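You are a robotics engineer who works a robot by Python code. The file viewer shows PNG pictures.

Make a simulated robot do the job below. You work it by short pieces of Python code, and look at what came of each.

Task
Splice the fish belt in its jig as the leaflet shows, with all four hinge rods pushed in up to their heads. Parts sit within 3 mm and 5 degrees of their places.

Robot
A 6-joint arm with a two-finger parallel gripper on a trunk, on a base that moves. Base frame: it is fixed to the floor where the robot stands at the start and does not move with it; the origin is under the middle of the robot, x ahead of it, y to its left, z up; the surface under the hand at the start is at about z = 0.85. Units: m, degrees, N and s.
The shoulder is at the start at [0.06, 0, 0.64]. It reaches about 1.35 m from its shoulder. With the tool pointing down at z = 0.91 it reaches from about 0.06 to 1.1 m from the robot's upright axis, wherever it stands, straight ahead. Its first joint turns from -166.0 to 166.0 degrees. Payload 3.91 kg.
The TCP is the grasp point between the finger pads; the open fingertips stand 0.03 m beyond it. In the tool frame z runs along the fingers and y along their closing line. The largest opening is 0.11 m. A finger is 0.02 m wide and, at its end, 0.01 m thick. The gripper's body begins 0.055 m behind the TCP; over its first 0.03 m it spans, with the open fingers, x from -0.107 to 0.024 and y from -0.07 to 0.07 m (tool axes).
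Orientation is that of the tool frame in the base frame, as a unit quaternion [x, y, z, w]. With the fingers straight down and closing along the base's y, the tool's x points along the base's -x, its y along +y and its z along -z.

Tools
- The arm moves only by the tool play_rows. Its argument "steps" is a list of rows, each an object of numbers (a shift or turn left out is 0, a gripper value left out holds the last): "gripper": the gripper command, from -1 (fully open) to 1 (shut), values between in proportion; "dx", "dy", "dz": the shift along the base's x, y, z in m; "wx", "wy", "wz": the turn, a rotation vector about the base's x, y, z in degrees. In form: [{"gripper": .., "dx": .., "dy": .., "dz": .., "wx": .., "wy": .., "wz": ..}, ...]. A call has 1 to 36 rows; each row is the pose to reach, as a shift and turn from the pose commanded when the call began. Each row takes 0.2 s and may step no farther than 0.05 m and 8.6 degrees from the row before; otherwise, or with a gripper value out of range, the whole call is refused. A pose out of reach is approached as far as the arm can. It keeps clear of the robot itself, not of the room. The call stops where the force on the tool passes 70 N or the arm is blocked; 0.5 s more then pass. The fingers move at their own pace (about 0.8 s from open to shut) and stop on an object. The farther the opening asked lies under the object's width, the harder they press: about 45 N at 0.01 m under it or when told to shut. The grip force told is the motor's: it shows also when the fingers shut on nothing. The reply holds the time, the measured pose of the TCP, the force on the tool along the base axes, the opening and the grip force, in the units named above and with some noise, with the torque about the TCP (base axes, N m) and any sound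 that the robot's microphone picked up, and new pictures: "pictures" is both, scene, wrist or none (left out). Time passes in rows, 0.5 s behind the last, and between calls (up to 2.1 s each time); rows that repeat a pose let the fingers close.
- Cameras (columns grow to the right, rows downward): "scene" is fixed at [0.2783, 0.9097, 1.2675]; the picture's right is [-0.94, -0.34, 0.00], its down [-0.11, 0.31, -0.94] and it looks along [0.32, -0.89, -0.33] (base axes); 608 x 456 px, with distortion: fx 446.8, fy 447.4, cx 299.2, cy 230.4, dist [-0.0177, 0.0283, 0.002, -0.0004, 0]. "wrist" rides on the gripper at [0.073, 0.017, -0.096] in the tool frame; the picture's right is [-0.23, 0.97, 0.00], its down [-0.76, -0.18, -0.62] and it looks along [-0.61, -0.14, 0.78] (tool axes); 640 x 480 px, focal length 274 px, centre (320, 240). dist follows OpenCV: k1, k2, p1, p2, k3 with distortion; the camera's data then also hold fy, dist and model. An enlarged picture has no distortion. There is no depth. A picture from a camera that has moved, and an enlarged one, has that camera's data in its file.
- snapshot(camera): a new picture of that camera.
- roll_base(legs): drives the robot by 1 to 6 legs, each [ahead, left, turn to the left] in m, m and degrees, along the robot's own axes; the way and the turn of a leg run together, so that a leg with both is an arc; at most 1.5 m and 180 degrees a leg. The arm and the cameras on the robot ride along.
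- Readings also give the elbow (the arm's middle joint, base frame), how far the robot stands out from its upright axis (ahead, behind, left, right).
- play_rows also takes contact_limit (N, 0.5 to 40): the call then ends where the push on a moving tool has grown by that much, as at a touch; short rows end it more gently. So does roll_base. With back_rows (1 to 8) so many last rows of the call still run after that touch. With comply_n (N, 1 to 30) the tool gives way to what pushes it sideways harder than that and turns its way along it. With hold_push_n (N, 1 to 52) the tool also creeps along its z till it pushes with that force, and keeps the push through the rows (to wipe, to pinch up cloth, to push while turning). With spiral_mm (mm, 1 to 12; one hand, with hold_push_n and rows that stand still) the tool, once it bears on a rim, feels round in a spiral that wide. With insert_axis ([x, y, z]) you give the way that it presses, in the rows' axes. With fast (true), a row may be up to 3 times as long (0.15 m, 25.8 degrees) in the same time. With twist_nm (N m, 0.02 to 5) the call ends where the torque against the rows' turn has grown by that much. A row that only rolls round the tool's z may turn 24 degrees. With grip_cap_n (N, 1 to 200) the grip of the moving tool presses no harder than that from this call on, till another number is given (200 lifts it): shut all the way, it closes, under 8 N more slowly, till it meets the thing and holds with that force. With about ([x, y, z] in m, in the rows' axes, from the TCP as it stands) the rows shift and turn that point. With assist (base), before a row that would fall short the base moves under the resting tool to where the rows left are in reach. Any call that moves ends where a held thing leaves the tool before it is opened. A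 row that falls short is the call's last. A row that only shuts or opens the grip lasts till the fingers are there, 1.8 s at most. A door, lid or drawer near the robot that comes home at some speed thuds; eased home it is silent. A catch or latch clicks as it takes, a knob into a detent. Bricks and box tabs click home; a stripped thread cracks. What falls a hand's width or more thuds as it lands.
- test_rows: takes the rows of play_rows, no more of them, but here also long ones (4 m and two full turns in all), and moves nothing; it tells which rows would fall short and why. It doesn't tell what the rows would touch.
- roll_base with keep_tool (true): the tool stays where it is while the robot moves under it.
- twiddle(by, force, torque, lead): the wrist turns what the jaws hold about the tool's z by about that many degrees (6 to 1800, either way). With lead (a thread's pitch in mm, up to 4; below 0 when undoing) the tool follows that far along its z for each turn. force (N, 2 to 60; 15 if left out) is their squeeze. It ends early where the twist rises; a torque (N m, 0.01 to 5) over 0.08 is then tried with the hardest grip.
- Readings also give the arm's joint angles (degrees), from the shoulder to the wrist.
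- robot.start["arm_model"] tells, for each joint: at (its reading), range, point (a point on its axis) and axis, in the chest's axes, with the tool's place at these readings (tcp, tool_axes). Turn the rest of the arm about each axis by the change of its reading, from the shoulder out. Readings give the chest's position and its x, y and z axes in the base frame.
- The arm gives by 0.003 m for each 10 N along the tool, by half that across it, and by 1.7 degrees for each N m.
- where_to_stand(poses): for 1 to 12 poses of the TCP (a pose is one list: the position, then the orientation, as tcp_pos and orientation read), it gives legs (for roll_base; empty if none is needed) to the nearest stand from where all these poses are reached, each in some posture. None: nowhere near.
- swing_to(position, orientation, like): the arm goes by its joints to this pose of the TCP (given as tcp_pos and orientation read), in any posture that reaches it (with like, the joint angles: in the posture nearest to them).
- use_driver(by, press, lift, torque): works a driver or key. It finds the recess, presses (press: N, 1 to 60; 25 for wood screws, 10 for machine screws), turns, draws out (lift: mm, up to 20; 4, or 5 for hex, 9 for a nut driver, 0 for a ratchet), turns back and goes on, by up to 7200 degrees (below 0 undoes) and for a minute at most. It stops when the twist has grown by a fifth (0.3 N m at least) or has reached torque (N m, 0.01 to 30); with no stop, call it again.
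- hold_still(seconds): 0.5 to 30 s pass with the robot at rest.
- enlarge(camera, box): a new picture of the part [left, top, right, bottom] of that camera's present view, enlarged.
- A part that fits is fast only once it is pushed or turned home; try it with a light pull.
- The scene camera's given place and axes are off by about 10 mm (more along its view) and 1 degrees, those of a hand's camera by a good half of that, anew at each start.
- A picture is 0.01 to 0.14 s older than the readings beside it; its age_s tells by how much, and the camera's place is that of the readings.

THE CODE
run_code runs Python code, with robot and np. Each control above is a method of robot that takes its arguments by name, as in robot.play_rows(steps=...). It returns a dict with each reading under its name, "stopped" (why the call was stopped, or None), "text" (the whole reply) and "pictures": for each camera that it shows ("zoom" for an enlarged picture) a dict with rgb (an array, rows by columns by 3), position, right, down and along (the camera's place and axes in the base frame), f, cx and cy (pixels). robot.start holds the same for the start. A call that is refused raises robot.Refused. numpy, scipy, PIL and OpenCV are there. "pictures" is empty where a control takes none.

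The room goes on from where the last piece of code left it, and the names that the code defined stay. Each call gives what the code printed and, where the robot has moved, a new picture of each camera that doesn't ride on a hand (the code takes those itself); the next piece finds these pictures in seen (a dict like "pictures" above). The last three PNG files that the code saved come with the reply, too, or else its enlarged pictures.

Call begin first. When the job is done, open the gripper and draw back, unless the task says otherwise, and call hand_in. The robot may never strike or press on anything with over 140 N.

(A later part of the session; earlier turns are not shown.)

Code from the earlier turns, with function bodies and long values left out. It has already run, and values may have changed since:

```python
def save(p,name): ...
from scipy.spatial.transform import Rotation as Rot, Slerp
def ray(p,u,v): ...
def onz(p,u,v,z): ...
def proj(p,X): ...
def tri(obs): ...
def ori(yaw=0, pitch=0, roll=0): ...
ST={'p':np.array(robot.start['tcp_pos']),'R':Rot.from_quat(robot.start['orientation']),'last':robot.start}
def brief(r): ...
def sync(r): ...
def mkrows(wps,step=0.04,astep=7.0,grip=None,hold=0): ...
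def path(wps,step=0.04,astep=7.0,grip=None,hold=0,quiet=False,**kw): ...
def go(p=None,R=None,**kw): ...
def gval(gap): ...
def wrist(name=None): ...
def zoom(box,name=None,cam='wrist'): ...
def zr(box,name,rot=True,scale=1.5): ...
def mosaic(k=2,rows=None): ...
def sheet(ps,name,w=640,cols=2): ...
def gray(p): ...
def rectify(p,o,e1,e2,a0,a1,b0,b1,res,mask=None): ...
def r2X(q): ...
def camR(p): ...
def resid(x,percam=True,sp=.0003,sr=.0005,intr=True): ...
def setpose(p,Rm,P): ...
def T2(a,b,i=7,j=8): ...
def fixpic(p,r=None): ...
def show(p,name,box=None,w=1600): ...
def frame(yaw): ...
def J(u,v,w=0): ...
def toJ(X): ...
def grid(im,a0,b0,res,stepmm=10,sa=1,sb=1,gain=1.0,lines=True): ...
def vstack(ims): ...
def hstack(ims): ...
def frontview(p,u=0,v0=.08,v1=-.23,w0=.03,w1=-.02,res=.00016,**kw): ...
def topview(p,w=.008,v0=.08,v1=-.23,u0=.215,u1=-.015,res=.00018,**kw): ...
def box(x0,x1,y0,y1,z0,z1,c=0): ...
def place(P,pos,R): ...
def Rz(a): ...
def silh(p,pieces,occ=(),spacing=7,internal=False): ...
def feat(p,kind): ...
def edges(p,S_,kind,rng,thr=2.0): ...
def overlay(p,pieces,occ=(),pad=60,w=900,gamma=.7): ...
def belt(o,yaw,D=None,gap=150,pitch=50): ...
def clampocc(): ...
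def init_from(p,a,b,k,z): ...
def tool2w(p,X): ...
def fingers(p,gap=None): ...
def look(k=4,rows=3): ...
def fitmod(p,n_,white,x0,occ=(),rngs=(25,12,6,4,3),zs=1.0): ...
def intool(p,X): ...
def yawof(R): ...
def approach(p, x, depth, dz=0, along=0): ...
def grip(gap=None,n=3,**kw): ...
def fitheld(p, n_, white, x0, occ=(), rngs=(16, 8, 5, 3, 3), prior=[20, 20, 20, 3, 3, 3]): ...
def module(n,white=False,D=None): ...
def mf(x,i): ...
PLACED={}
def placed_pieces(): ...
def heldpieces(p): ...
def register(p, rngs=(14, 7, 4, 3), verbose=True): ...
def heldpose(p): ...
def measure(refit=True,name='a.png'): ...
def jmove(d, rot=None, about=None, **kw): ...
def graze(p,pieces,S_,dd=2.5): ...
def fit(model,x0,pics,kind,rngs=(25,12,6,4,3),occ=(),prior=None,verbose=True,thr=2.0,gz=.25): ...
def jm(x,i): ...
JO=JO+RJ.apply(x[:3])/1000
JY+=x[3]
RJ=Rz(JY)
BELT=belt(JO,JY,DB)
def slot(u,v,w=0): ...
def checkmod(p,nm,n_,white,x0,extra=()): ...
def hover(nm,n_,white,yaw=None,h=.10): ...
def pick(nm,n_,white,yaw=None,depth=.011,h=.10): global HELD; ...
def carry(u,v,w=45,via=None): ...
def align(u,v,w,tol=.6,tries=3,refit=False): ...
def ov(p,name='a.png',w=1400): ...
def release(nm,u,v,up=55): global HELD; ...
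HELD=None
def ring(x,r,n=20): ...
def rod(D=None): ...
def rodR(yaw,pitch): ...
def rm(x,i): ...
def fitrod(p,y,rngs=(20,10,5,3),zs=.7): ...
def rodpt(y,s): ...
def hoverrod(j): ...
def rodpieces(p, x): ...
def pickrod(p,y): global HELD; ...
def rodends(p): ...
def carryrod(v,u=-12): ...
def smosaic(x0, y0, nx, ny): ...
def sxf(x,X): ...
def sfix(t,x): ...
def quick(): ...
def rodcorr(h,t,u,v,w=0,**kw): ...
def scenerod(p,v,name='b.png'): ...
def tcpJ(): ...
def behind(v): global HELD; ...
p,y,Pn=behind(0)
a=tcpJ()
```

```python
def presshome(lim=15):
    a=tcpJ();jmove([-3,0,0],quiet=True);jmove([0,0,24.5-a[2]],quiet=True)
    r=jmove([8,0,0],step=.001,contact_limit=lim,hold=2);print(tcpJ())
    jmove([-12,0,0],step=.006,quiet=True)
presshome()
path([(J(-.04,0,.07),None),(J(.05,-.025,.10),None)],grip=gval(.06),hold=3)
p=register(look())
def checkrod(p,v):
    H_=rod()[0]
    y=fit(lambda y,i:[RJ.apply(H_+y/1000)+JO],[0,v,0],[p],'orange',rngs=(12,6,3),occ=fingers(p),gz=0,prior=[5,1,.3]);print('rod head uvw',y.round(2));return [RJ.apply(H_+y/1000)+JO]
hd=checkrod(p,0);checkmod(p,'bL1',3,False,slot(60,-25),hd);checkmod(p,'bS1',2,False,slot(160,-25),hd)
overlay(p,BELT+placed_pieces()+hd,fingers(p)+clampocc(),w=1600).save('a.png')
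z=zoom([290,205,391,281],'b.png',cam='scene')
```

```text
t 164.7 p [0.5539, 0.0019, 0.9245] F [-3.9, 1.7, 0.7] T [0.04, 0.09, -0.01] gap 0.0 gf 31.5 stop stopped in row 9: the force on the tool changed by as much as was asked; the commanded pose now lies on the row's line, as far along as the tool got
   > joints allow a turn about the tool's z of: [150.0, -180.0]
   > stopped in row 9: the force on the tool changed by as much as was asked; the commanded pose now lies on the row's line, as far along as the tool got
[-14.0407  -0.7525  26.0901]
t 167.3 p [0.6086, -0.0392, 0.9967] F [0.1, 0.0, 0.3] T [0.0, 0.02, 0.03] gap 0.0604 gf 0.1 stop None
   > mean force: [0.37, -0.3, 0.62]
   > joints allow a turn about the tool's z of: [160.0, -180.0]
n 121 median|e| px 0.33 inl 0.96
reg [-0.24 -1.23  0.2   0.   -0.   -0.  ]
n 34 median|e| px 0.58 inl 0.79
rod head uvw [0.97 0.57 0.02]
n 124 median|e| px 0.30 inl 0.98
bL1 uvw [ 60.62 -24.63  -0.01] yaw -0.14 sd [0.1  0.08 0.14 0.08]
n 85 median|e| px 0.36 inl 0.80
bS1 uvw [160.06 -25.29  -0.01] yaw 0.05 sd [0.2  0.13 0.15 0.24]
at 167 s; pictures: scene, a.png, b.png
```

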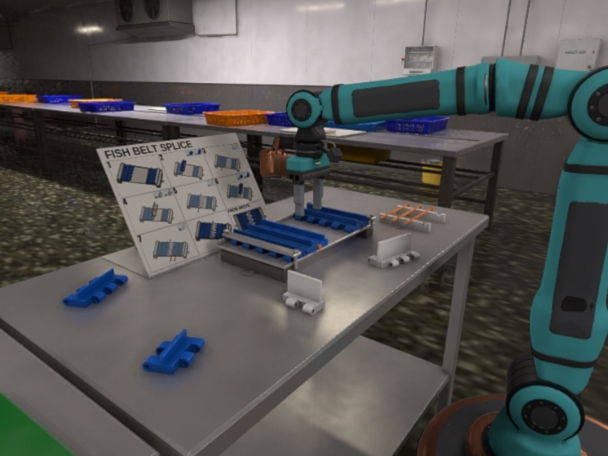

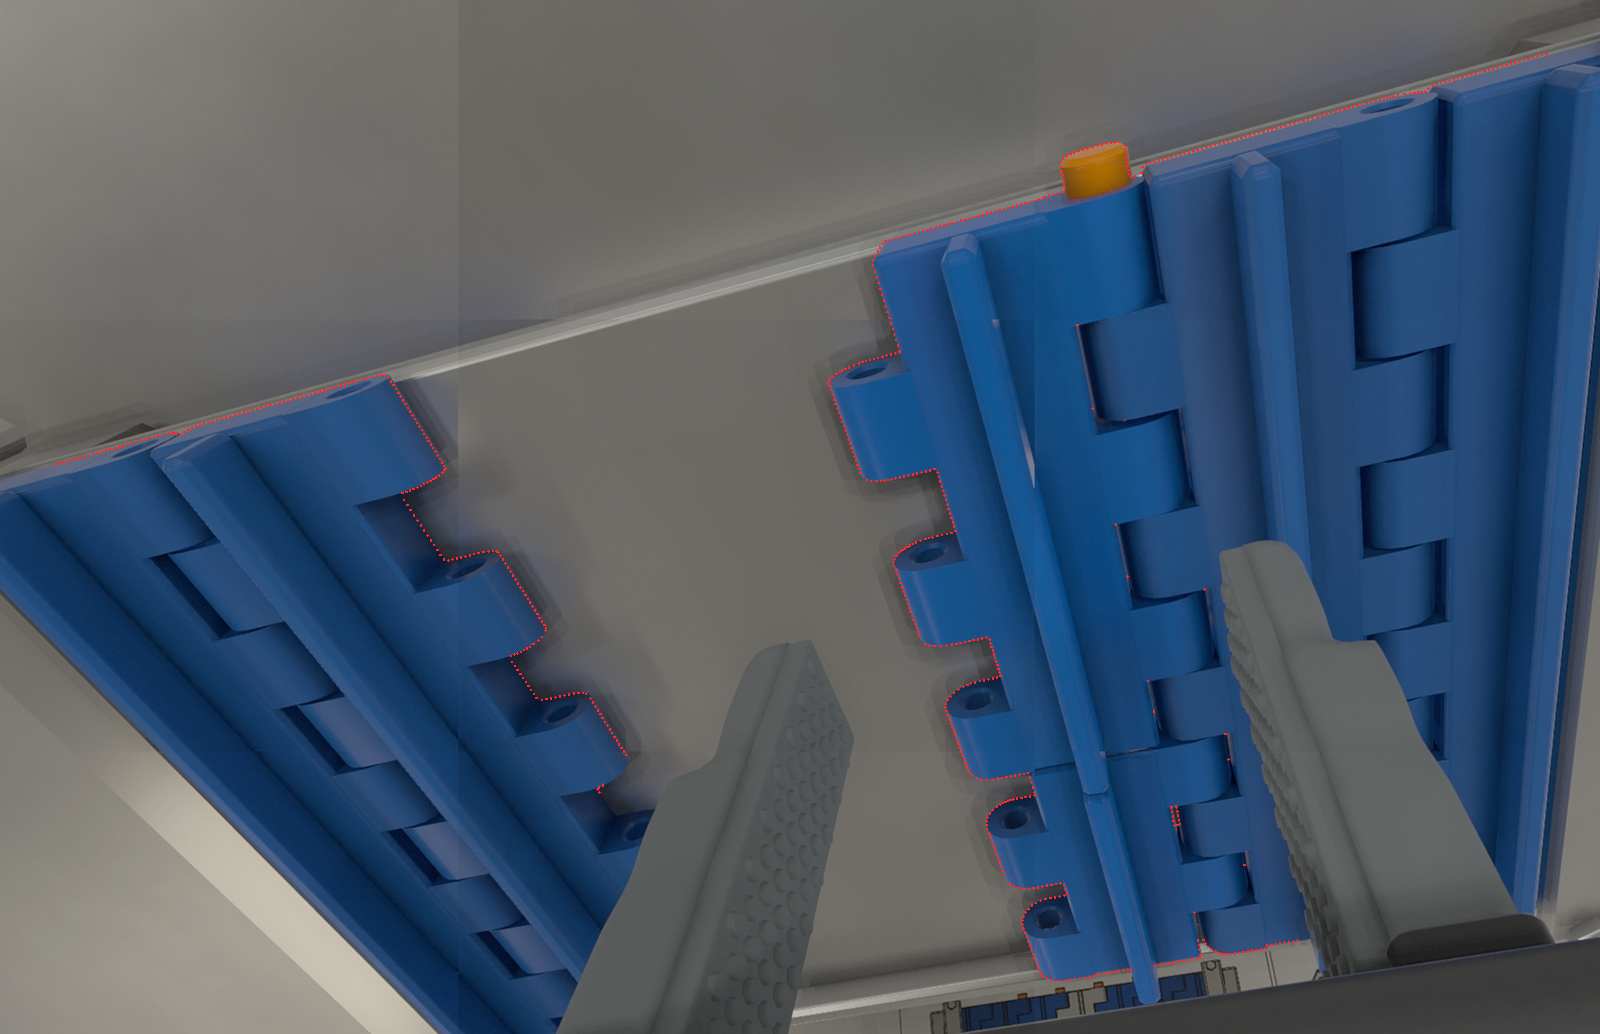

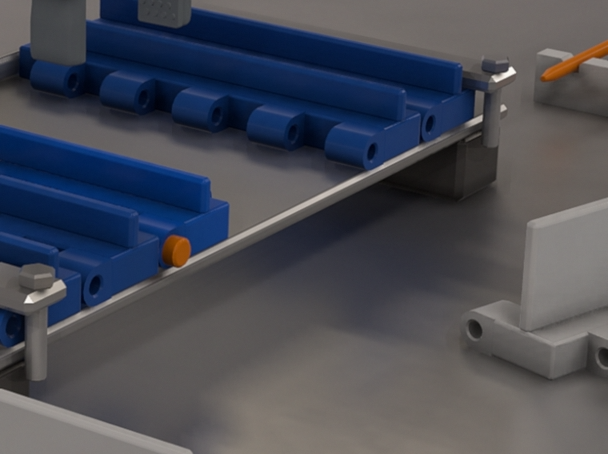

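```python
HEADS=[hd[0]]
pick('wL',3,True,yaw=59,depth=.028,h=.12)
carry(139,-75,40,via=([ST['p'][0]+.04,ST['p'][1],1.035],ori(30)))
p,a,b=measure(name=None)
ov(p,'b.png')
```

```text
n 318 median|e| px 0.44 inl 0.85
wL [ 410.6026 -101.8373  858.7011   59.1121] [  0.7273  -1.8941 120.3173]
t 173.1 p [0.4109, -0.1011, 0.918] F [0.0, 0.5, 0.1] T [0.02, 0.01, 0.0] gap 0.0226 gf 0.0 stop None
   > mean force: [0.47, 0.05, -0.43]
   > joints allow a turn about the tool's z of: [240.0, -90.0]
n 301 median|e| px 0.26 inl 0.81
[ 410.287  -101.1421  859.3113   59.2076] [ 0.7572  0.4073 57.9346]
t 174.1 p [0.411, -0.1014, 0.918] F [-0.7, 0.7, -0.3] T [0.02, -0.03, 0.02] gap 0.005 gf 45.3 stop None
   > mean force: [0.02, 0.02, 0.32]
   > joints allow a turn about the tool's z of: [240.0, -90.0]
t 176.3 p [0.4107, -0.1009, 1.0173] F [0.8, 0.1, 0.0] T [-0.03, -0.03, 0.0] gap 0.005 gf 45.0 stop None
   > mean force: [-0.69, 0.33, 0.51]
   > joints allow a turn about the tool's z of: [240.0, -90.0]
n 318 median|e| px 0.49 inl 0.81
in hand [ 0.7555 -0.0981 57.5868  0.026   0.237   0.1639]
t 179.6 p [0.6814, -0.1118, 0.996] F [0.8, 0.4, -1.6] T [0.03, 0.01, 0.0] gap 0.005 gf 44.7 stop None
   > mean force: [0.01, 0.03, -1.53]
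   > joints allow a turn about the tool's z of: [160.0, -170.0]
n 343 median|e| px 0.24 inl 0.90
reg [ 1.   -0.3  -0.22 -0.    0.    0.  ]
n 322 median|e| px 0.45 inl 0.79
in hand [ 0.76  0.01 57.68  0.03  0.31  0.13] was [ 0.76 -0.1  57.59  0.03  0.24  0.16]
held at uvw [139.47 -74.95  39.36] rot [ 0.08 -0.26  0.26]
at 180 s; pictures: scene, a.png, b.png
```

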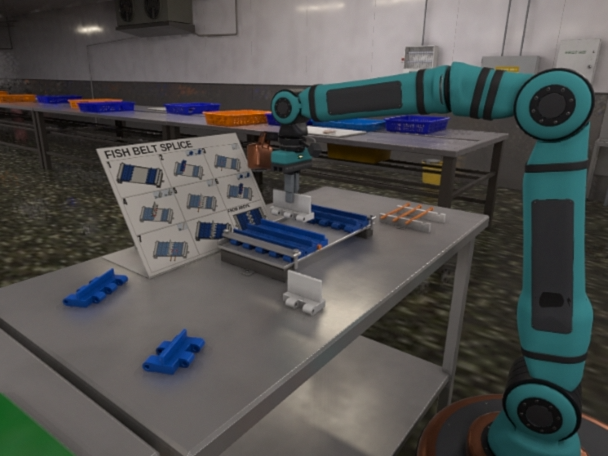

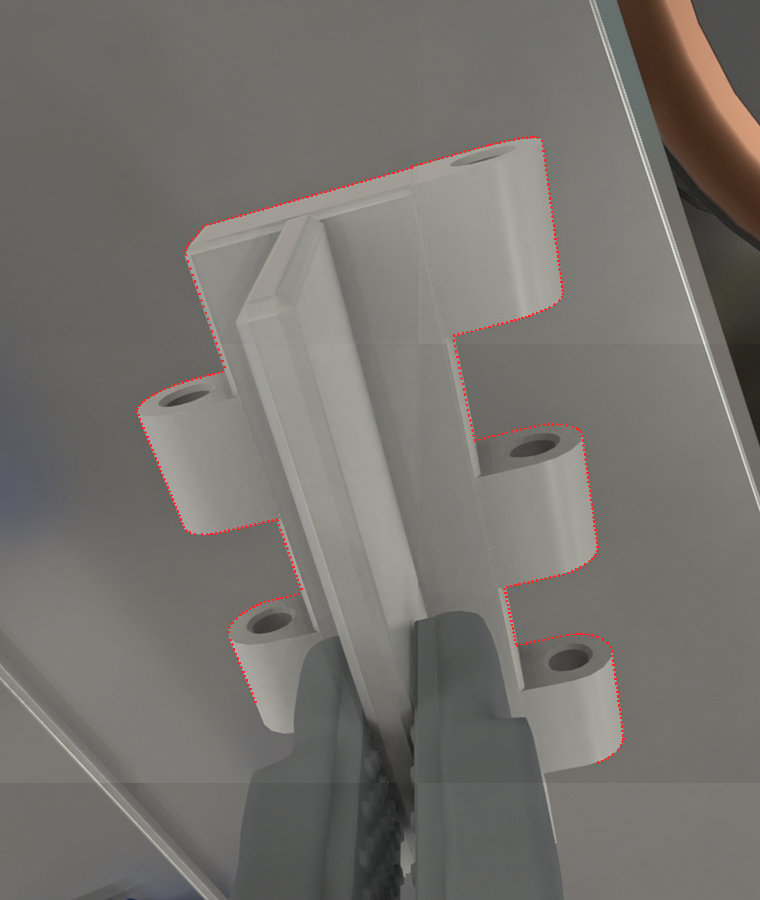

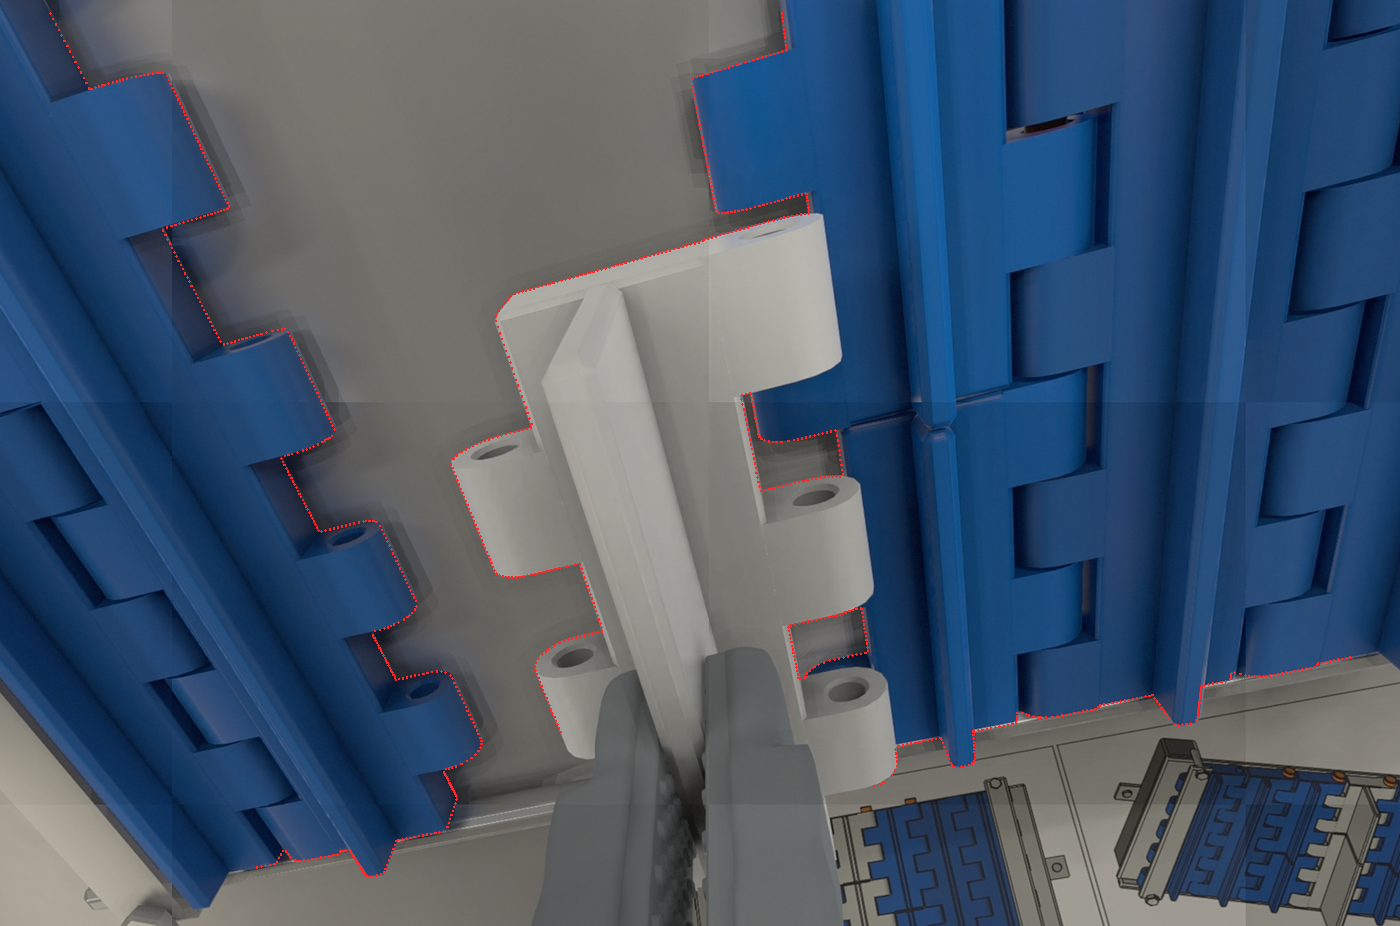

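```python
p,a,b=align(139.3,-75,19)
r=jmove([0,0,-a[2]-1.5],step=.002,contact_limit=5,hold=2)
p,a,b=measure(name=None);ov(p)
```

```text
n 340 median|e| px 0.22 inl 0.90
reg [ 0.99 -0.29 -0.21 -0.    0.    0.  ]
held at uvw [139.48 -74.96  39.35] rot [ 0.08 -0.26  0.26]
t 181.2 p [0.6808, -0.1109, 0.9749] F [0.2, -0.2, -1.3] T [0.01, -0.04, 0.02] gap 0.005 gf 45.2 stop None
   > mean force: [0.01, 0.5, -0.97]
   > joints allow a turn about the tool's z of: [160.0, -170.0]
n 352 median|e| px 0.32 inl 0.94
reg [ 0.16  0.18  0.39  0.   -0.   -0.01]
held at uvw [139.28 -74.11  18.57] rot [ 0.03 -0.05 -0.34]
t 182.2 p [0.6812, -0.1124, 0.9752] F [-0.4, 0.2, -1.9] T [0.0, 0.01, 0.03] gap 0.005 gf 44.9 stop None
   > mean force: [-0.08, -0.16, -1.2]
   > joints allow a turn about the tool's z of: [160.0, -170.0]
n 358 median|e| px 0.54 inl 0.87
reg [ 0.01 -0.43  0.19  0.   -0.   -0.01]
held at uvw [139.54 -75.    18.95] rot [ 0.11 -0.11 -0.34]
t 185.3 p [0.6803, -0.1116, 0.9558] F [0.4, 0.5, 0.9] T [0.06, -0.02, -0.01] gap 0.005 gf 45.1 stop stopped in row 13: the force on the tool changed by as much as was asked; the commanded pose now lies on the row's line, as far along as the tool got
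   > mean force: [-0.05, 0.97, 3.22]
   > joints allow a turn about the tool's z of: [160.0, -170.0]
   > stopped in row 13: the force on the tool changed by as much as was asked; the commanded pose now lies on the row's line, as far along as the tool got
n 350 median|e| px 0.44 inl 0.90
reg [-0.56 -0.01  0.38  0.   -0.   -0.  ]
n 279 median|e| px 0.58 inl 0.72
in hand [ 0.8  -0.16 57.34  0.01  0.27  0.18] was [ 0.76 -0.1  57.59  0.03  0.24  0.16]
held at uvw [139.19 -75.12   0.39] rot [-0.12  0.06 -0.37]
at 185 s; pictures: scene, a.png
```

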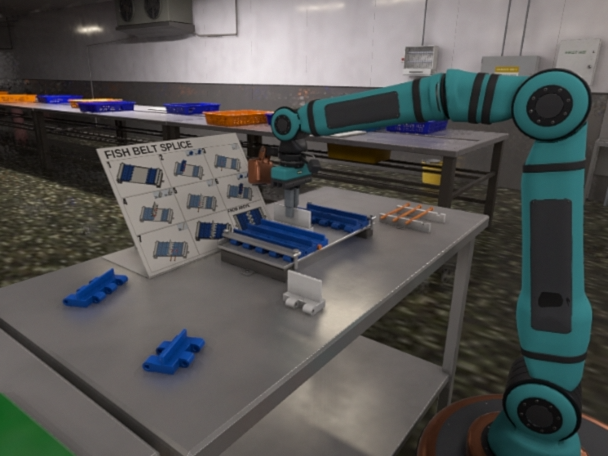

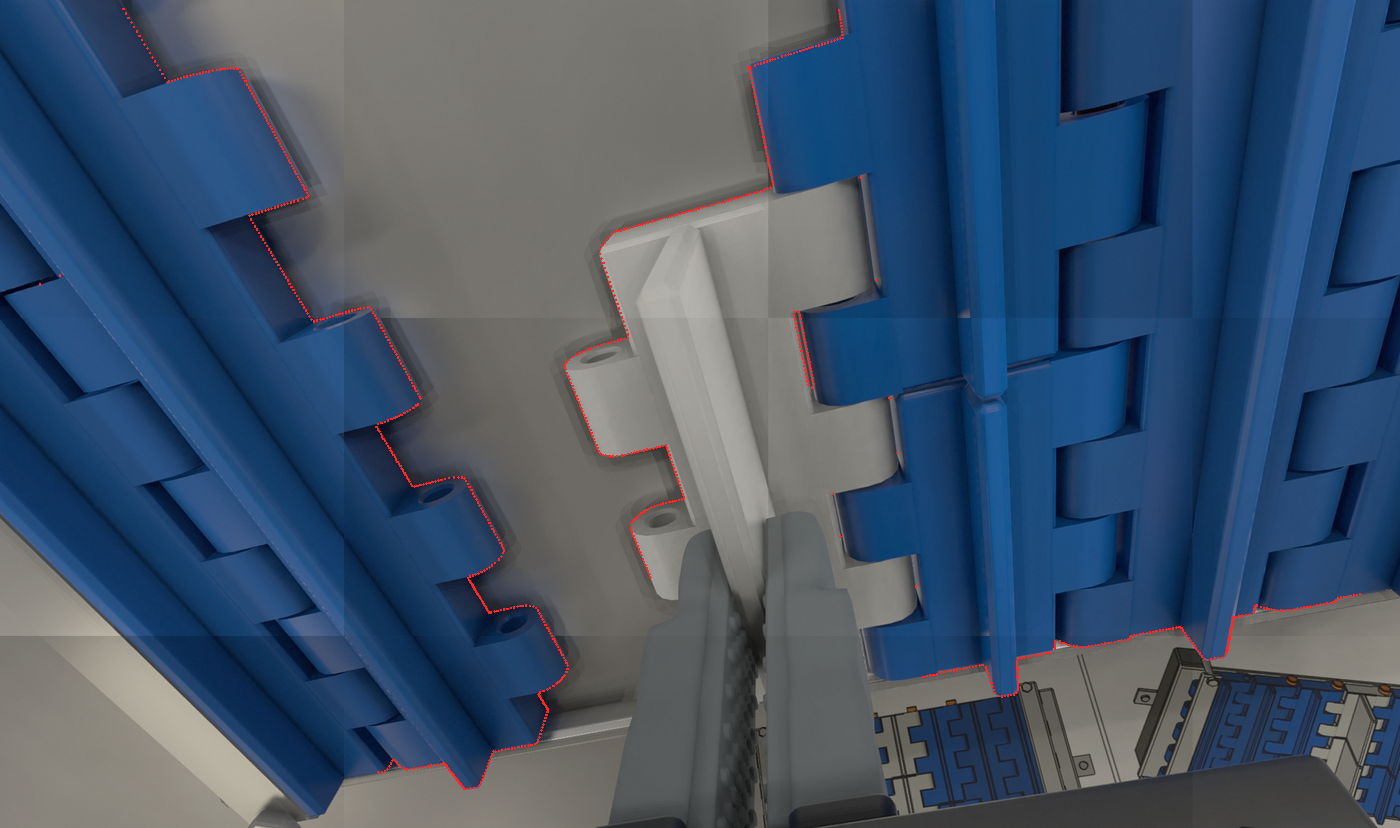

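```python
jmove([1.3,0.1,0.5],[0,0,.3],step=.0005,contact_limit=4,hold=2)
p,a,b=measure(refit=False,name=None)
def release(nm,u,v,up=70):
    global HELD
    n_,white=HELD['n'],HELD['white']
    grip(.016);HELD=None
    jmove([0,0,30],step=.006,quiet=True);jmove([0,0,up-30],hold=2)
    PLACED[nm]=place(module(n_,white),J(u/1000,v/1000),RJ)
    p=register(look());checkmod(p,nm,n_,white,slot(u,v),HEADS);return p
p=release('wL',140,-75,60);ov(p)
```

```text
t 186.5 p [0.6823, -0.113, 0.9564] F [-2.8, 0.5, -1.3] T [0.05, 0.11, -0.05] gap 0.005 gf 44.9 stop None
   > mean force: [-1.29, 0.25, -0.46]
   > joints allow a turn about the tool's z of: [160.0, -170.0]
n 383 median|e| px 0.55 inl 0.83
reg [ 0.17 -0.64  0.27  0.   -0.   -0.  ]
held at uvw [140.51 -75.23   0.77] rot [0.05 0.31 0.02]
t 187.5 p [0.6828, -0.1133, 0.9559] F [-0.4, -0.9, -0.4] T [0.0, 0.0, -0.02] gap 0.0159 gf 0.0 stop None
   > mean force: [-0.36, 0.32, -0.22]
   > joints allow a turn about the tool's z of: [160.0, -170.0]
t 189.7 p [0.6809, -0.1115, 1.017] F [0.9, 0.2, -0.3] T [-0.01, 0.01, -0.01] gap 0.0159 gf 0.1 stop None
   > mean force: [-0.44, 0.45, 0.8]
   > joints allow a turn about the tool's z of: [160.0, -170.0]
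n 316 median|e| px 0.48 inl 0.91
reg [-0.05 -0.15 -0.12  0.   -0.   -0.01]
n 286 median|e| px 0.51 inl 0.75
wL uvw [140.72 -75.12   0.17] yaw -0.19 sd [0.04 0.05 0.12 0.07]
at 190 s; pictures: scene, a.png
```

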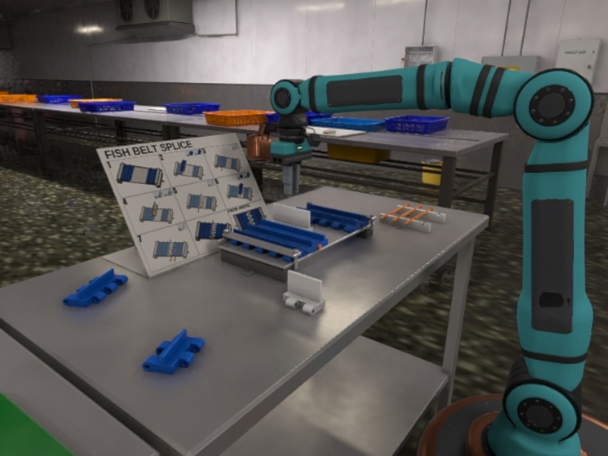

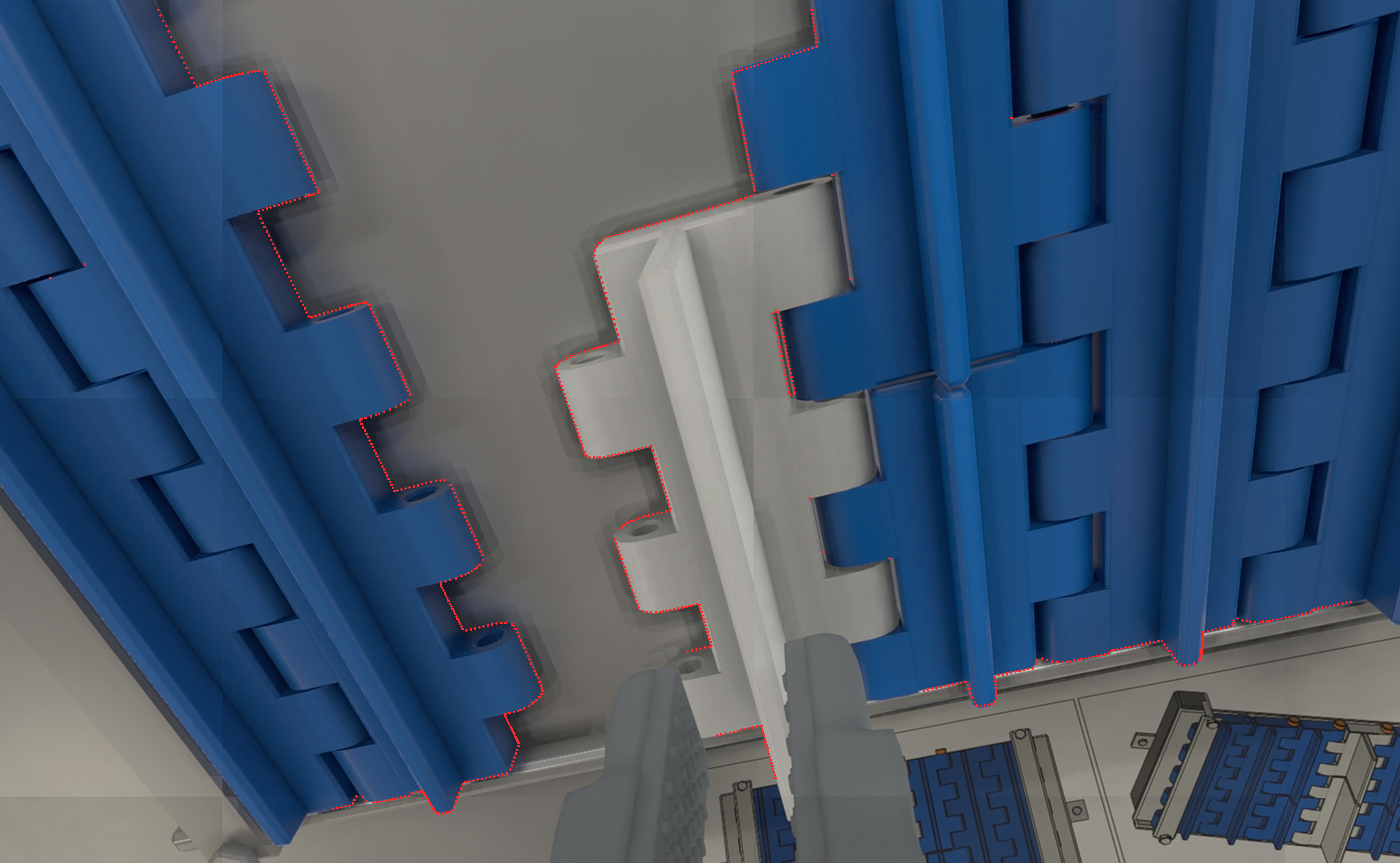

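```python
pick('wS',2,True,yaw=JY,depth=.028,h=.12)
carry(33,-75,36,via=([ST['p'][0],ST['p'][1]-.03,1.035],None))
p,a,b=measure(name=None)
p,a,b=align(39.6,-75,19)
ov(p,'b.png')
```

```text
n 261 median|e| px 0.41 inl 0.86
wS [532.957  187.179  859.6375 -16.0763] [  2.0329  -1.6052 120.825 ]
t 195.0 p [0.5323, 0.1865, 0.9175] F [0.5, -0.4, -0.1] T [-0.03, -0.02, 0.01] gap 0.0221 gf 0.1 stop None
   > mean force: [0.27, 0.02, -0.27]
   > joints allow a turn about the tool's z of: [130.0, -210.0]
n 226 median|e| px 0.32 inl 0.84
[533.4411 186.6121 859.4692 -16.3041] [-1.4147  0.6596 57.7088]
t 196.0 p [0.5324, 0.1865, 0.9175] F [0.4, -0.8, -0.7] T [-0.06, 0.02, 0.01] gap 0.0047 gf 44.9 stop None
   > mean force: [0.08, -0.16, 0.54]
   > joints allow a turn about the tool's z of: [130.0, -210.0]
t 198.2 p [0.5334, 0.1851, 1.0226] F [0.1, 0.9, -0.6] T [0.0, 0.02, -0.01] gap 0.0047 gf 45.2 stop None
   > mean force: [-0.09, -0.2, 0.78]
   > joints allow a turn about the tool's z of: [130.0, -210.0]
n 204 median|e| px 0.26 inl 0.92
in hand [-1.324  -0.0866 57.4237 -0.0258  0.1081  0.0833]
t 200.7 p [0.5794, -0.0823, 0.9925] F [-0.5, -0.7, -1.9] T [0.02, 0.02, 0.01] gap 0.0047 gf 45.1 stop None
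   > mean force: [0.11, -0.3, -1.28]
   > joints allow a turn about the tool's z of: [160.0, -180.0]
n 96 median|e| px 0.23 inl 0.91
reg [ 0.55 -1.14 -0.1  -0.    0.    0.  ]
n 201 median|e| px 0.36 inl 0.98
in hand [-1.34 -0.03 57.35 -0.04  0.14  0.12] was [-1.32 -0.09 57.42 -0.03  0.11  0.08]
held at uvw [ 34.57 -73.73  36.1 ] rot [0.18 0.16 0.06]
n 100 median|e| px 0.24 inl 0.93
reg [ 0.55 -1.12 -0.06  0.    0.   -0.  ]
held at uvw [ 34.58 -73.74  36.06] rot [0.18 0.16 0.06]
t 202.2 p [0.5826, -0.0848, 0.9755] F [-0.9, -0.1, 0.0] T [0.01, -0.02, 0.0] gap 0.0047 gf 45.0 stop None
   > mean force: [-0.06, 0.18, -0.78]
   > joints allow a turn about the tool's z of: [160.0, -180.0]
n 98 median|e| px 0.28 inl 0.89
reg [ 0.8  -0.73 -0.49  0.   -0.   -0.  ]
held at uvw [ 38.65 -75.76  19.69] rot [-0.18 -0.07  0.03]
t 203.2 p [0.5835, -0.0843, 0.9754] F [-0.5, -0.2, -0.4] T [0.0, 0.02, -0.01] gap 0.0047 gf 45.1 stop None
   > mean force: [-0.05, -0.28, -0.81]
   > joints allow a turn about the tool's z of: [160.0, -180.0]
n 101 median|e| px 0.27 inl 0.86
reg [ 0.09 -0.24 -0.06  0.    0.   -0.  ]
held at uvw [ 39.87 -75.91  19.  ] rot [-0.19  0.04  0.08]
t 204.2 p [0.5833, -0.0841, 0.9761] F [0.2, -0.1, -2.3] T [0.01, -0.02, -0.01] gap 0.0047 gf 45.0 stop None
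   > mean force: [-0.27, 0.29, -0.84]
   > joints allow a turn about the tool's z of: [160.0, -180.0]
n 101 median|e| px 0.36 inl 0.92
reg [ 0.4  -0.61  0.28  0.   -0.   -0.  ]
held at uvw [ 39.37 -73.9   19.51] rot [ 0.43 -0.11 -0.06]
at 204 s; pictures: scene, a.png, b.png
```

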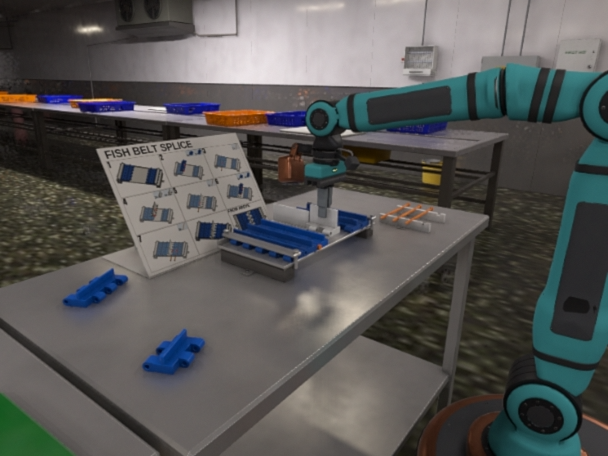

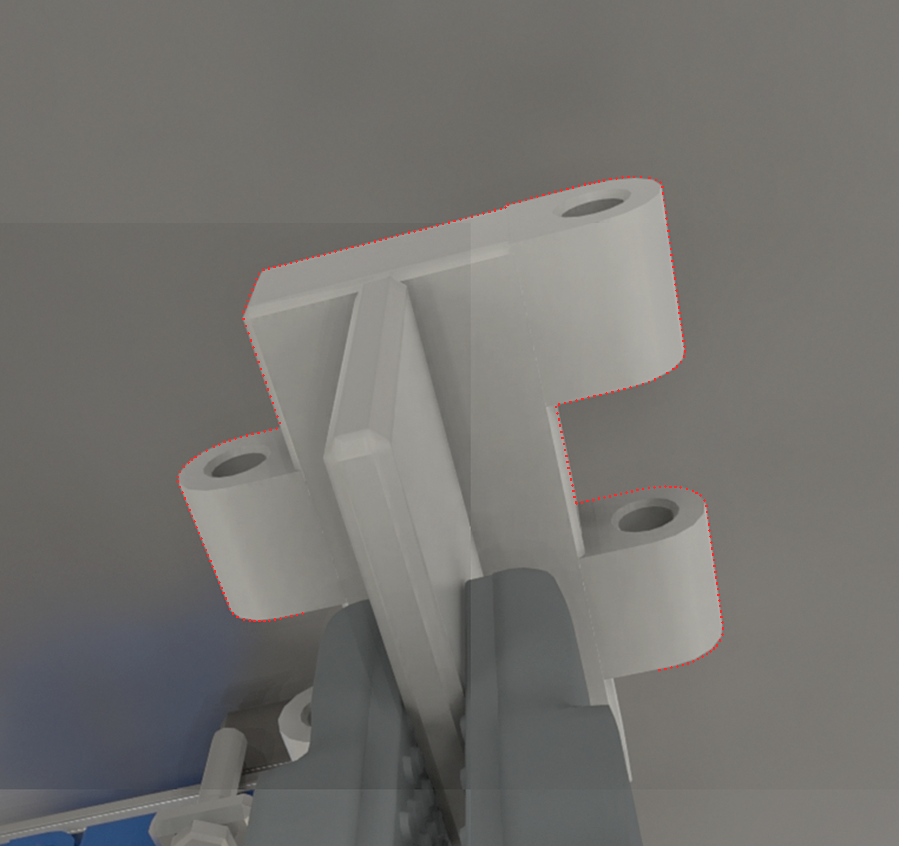

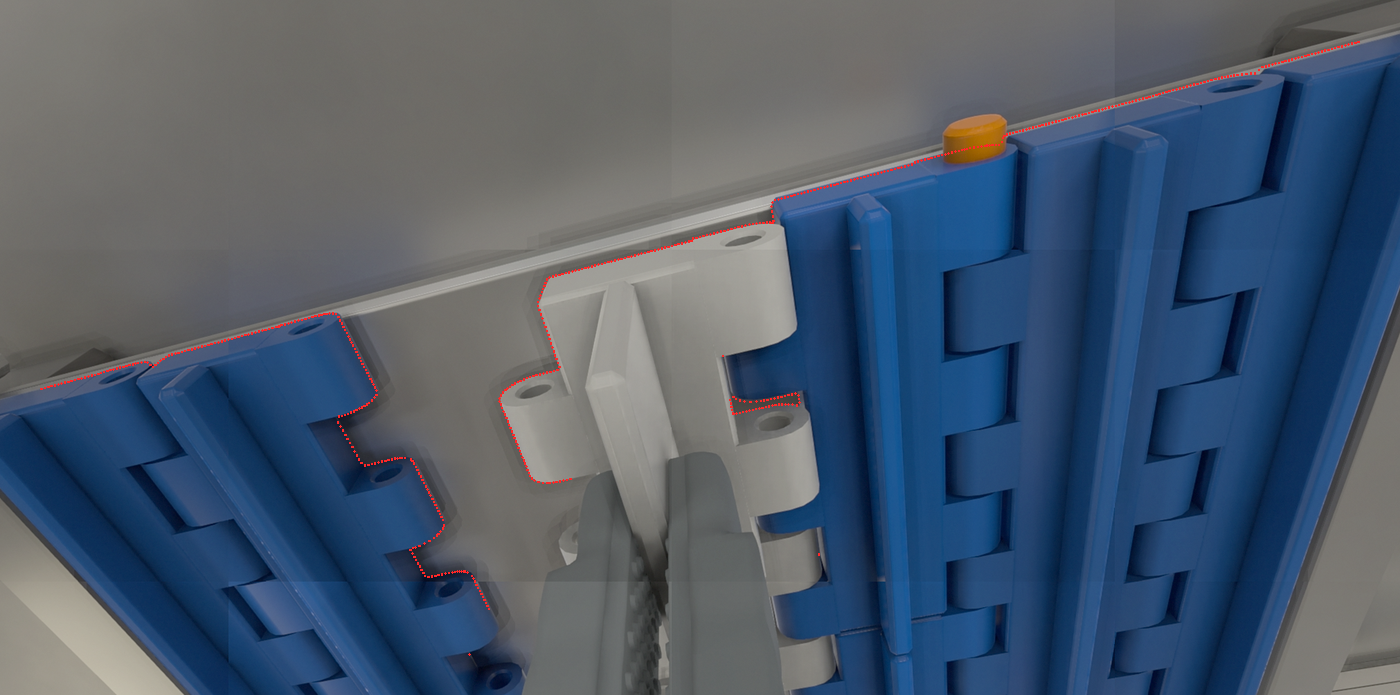

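```python
r=path([(ST['p']+RJ.apply([.0003,-.0009,-.002]),None),(ST['p']+RJ.apply([.0003,-.0009,-.021]),None)],step=.002,contact_limit=5,hold=2)
p,a,b=measure(name=None);ov(p)
```

```text
t 207.4 p [0.5831, -0.0846, 0.9575] F [-0.4, -0.2, 0.4] T [-0.02, 0.06, 0.02] gap 0.0047 gf 45.2 stop stopped in row 13: the force on the tool changed by as much as was asked; the commanded pose now lies on the row's line, as far along as the tool got
   > joints allow a turn about the tool's z of: [160.0, -170.0]
   > stopped in row 13: the force on the tool changed by as much as was asked; the commanded pose now lies on the row's line, as far along as the tool got
n 99 median|e| px 0.32 inl 0.89
reg [ 0.89 -1.14 -1.44  0.    0.   -0.  ]
n 187 median|e| px 0.63 inl 0.63
in hand [-0.68  0.2  56.26 -0.02  0.13  0.28] was [-1.32 -0.09 57.42 -0.03  0.11  0.08]
held at uvw [ 38.75 -74.39   2.08] rot [0.46 0.04 0.12]
at 207 s; pictures: scene, a.png
```

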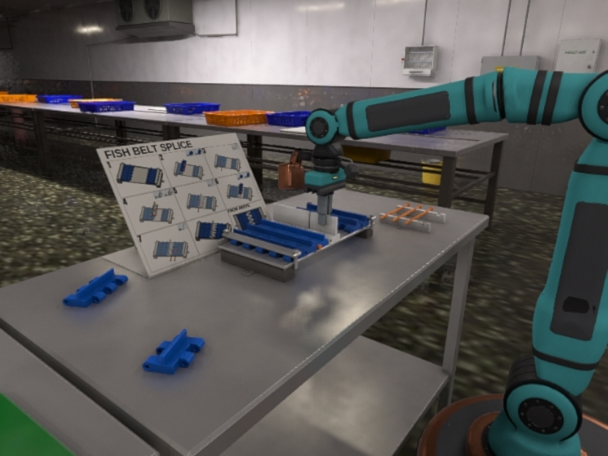

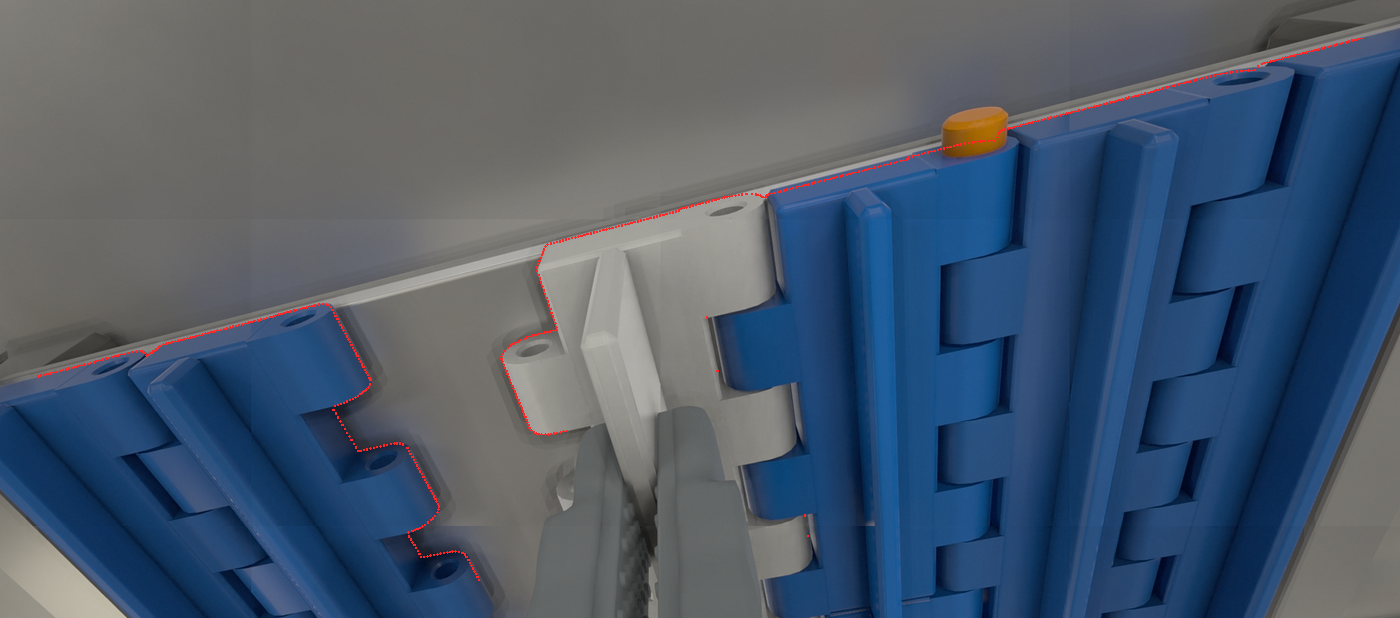

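```python
def register(p,rngs=(14,7,4,3),verbose=True):
    C=p['position'].copy();A_=BELT+[q for k_ in FIXED for q in PLACED[k_]]
    oth=[q for k_,v in PLACED.items() if k_ not in FIXED for q in v]
    mf=lambda x,i:[Rot.from_rotvec(x[3:],degrees=True).apply(q-C)+C+x[:3]/1000 for q in A_]
    x=fit(mf,np.zeros(6),[p],'blue',rngs=rngs,occ=fingers(p)+heldpieces(p)+clampocc()+oth+HEADS,prior=[1,1,1,.01,.01,.01],verbose=verbose)
    Ri=Rot.from_rotvec(x[3:],degrees=True).inv();q=dict(p)
    for k_ in('right','down','along'): q[k_]=Ri.apply(p[k_])
    q['position']=C-Ri.apply(x[:3]/1000);q['Rt']=Ri*p['Rt'];q['Pt']=Ri.apply(p['Pt']-C)+q['position']
    if verbose: print('reg',x[:3].round(2),'sd',fit.sd[:3].round(2))
    return q
FIXED=['bL1','bS1']
p,a,b=measure(refit=False,name=None)
jmove([1.2,-0.4,0.5],step=.0005,contact_limit=4,hold=2)
jmove([0,0,-3],step=.001,contact_limit=5,hold=1)
p,a,b=measure(refit=False,name=None);ov(p)
z=zoom([290,205,391,281],'b.png',cam='scene')
```

```text
n 134 median|e| px 0.52 inl 0.69
reg [0.31 0.01 0.23] sd [0.11 0.11 0.18]
held at uvw [ 39.63 -75.33   0.41] rot [0.46 0.04 0.11]
t 208.9 p [0.585, -0.085, 0.9573] F [-0.1, -0.2, -0.1] T [0.01, 0.01, 0.03] gap 0.0047 gf 45.5 stop None
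   > mean force: [-0.57, 0.48, -0.91]
   > joints allow a turn about the tool's z of: [160.0, -170.0]
t 210.1 p [0.5847, -0.0855, 0.9567] F [0.3, 1.2, 0.3] T [0.0, 0.0, 0.02] gap 0.0047 gf 44.9 stop stopped in row 4: the force on the tool changed by as much as was asked; the commanded pose now lies on the row's line, as far along as the tool got
   > joints allow a turn about the tool's z of: [160.0, -170.0]
   > stopped in row 4: the force on the tool changed by as much as was asked; the commanded pose now lies on the row's line, as far along as the tool got
n 126 median|e| px 0.51 inl 0.89
reg [-0.04  0.45  0.1 ] sd [0.1  0.11 0.18]
held at uvw [ 40.87 -76.23   0.97] rot [ 0.51 -0.08 -0.04]
at 210 s; pictures: scene, a.png, b.png
```

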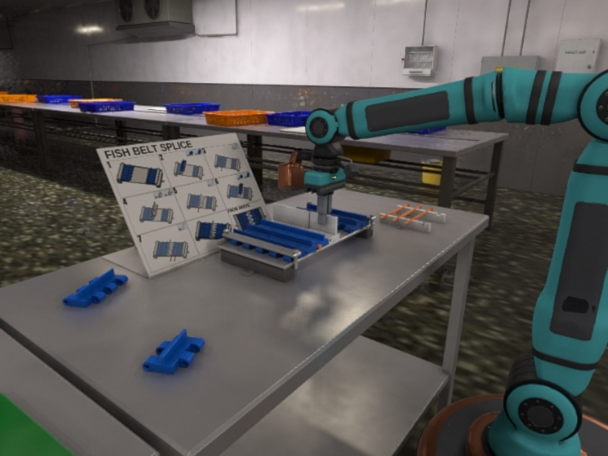

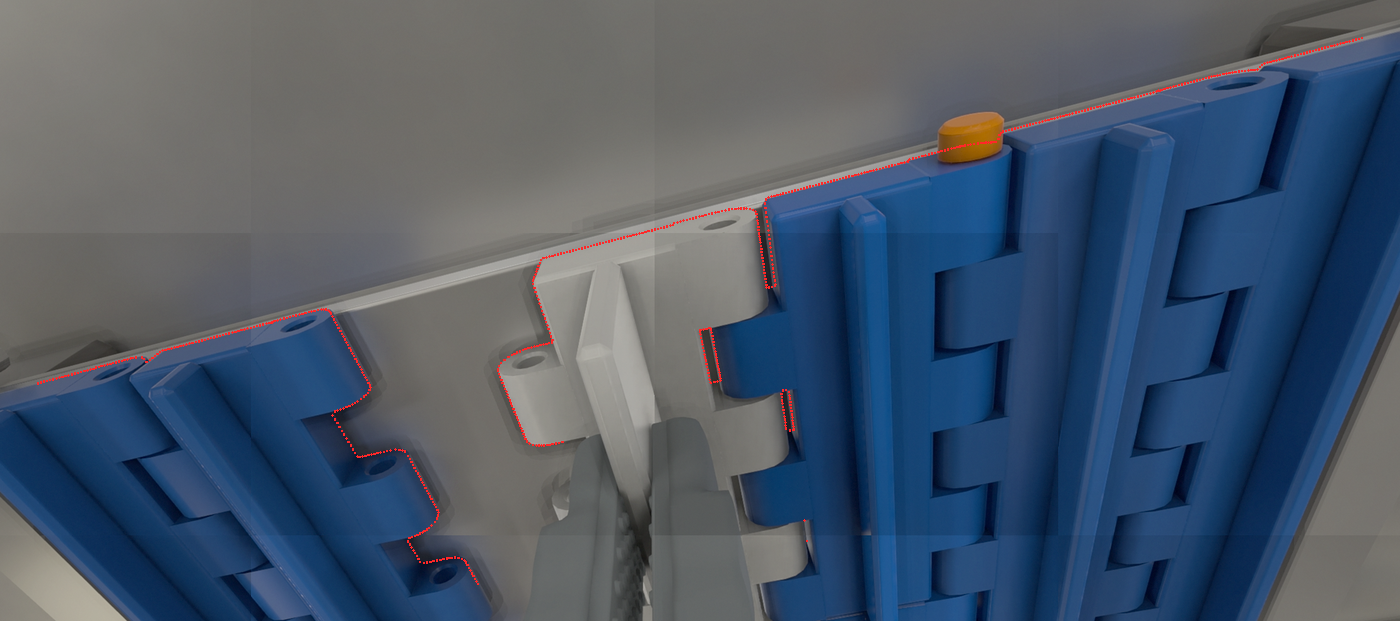

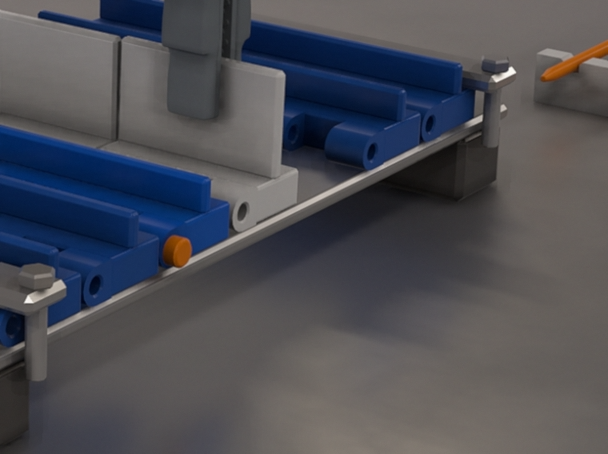

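```python
jmove([-.3,1.3,0],[-.3,0,0],about=[0,0,-.057],step=.0007,contact_limit=5,hold=2)
p,a,b=measure(refit=False,name=None);ov(p)
```

```text
t 211.3 p [0.5854, -0.0842, 0.9562] F [-0.7, 0.0, -0.4] T [0.02, 0.02, 0.02] gap 0.0047 gf 45.3 stop None
   > mean force: [0.03, -0.03, 0.41]
   > joints allow a turn about the tool's z of: [160.0, -180.0]
n 105 median|e| px 0.28 inl 0.89
reg [ 0.13 -0.86  0.17] sd [0.1  0.12 0.19]
held at uvw [ 40.88 -74.5    0.75] rot [-0.11 -0.18  0.11]
at 211 s; pictures: scene, a.png
```

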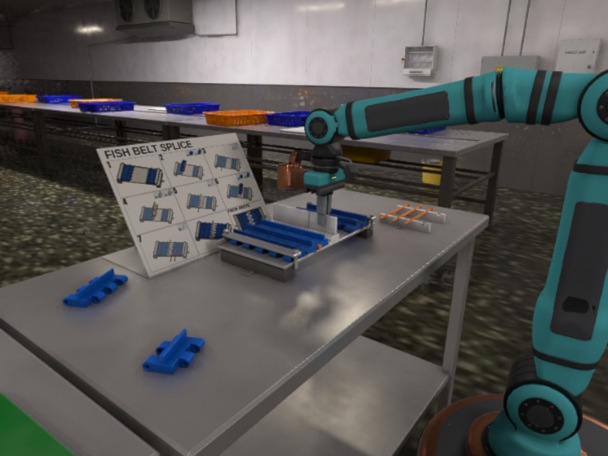

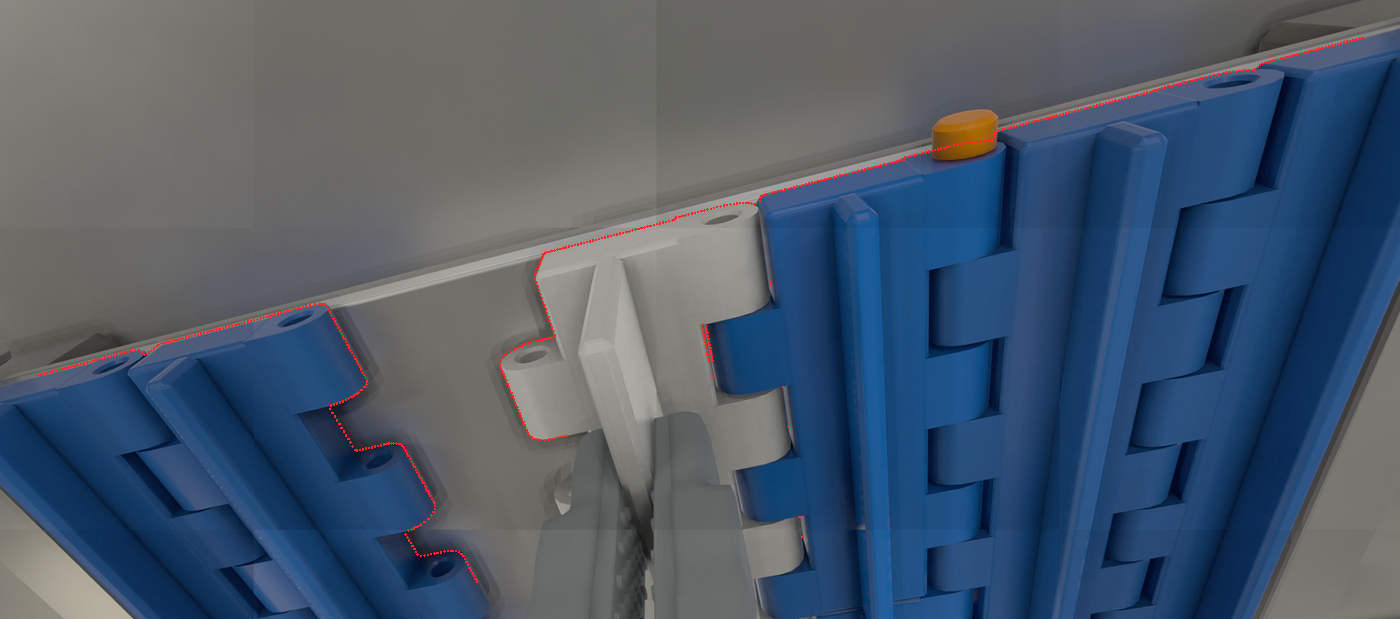

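```python
p=release('wS',40,-75,60)
go(J(.09,-.085,.125),ori(JY),grip=gval(.10),hold=3)
p=register(look());checkmod(p,'wS',2,True,slot(40,-75));checkmod(p,'wL',3,True,slot(140,-75));ov(p)
```

```text
t 212.3 p [0.5851, -0.0838, 0.9561] F [0.7, 0.3, 0.3] T [-0.02, 0.02, 0.0] gap 0.0156 gf 0.1 stop None
   > mean force: [-0.02, -0.03, -0.09]
   > joints allow a turn about the tool's z of: [160.0, -180.0]
t 214.6 p [0.5841, -0.0828, 1.0162] F [0.3, -0.6, 0.7] T [0.05, 0.01, -0.02] gap 0.0156 gf 0.0 stop None
   > mean force: [-0.17, 0.1, 0.73]
   > joints allow a turn about the tool's z of: [160.0, -180.0]
n 164 median|e| px 0.30 inl 0.89
reg [ 0.39 -0.26 -0.51] sd [0.11 0.1  0.16]
n 191 median|e| px 0.44 inl 0.89
wS uvw [ 40.88 -74.61   0.12] yaw -0.01 sd [0.06 0.06 0.13 0.1 ]
t 215.7 p [0.6309, -0.1063, 1.0259] F [0.0, 0.0, 0.4] T [-0.04, 0.0, -0.02] gap 0.0997 gf 0.0 stop None
   > mean force: [0.31, -0.52, 0.27]
   > joints allow a turn about the tool's z of: [160.0, -170.0]
n 341 median|e| px 0.31 inl 0.88
reg [ 0.49 -0.65 -0.3 ] sd [0.05 0.07 0.12]
n 247 median|e| px 0.60 inl 0.69
wS uvw [ 40.8  -74.37   0.16] yaw 0.01 sd [0.04 0.05 0.13 0.08]
n 264 median|e| px 0.69 inl 0.69
wL uvw [140.75 -75.1    0.08] yaw 0.04 sd [0.1  0.07 0.14 0.08]
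at 216 s; pictures: scene, a.png
```

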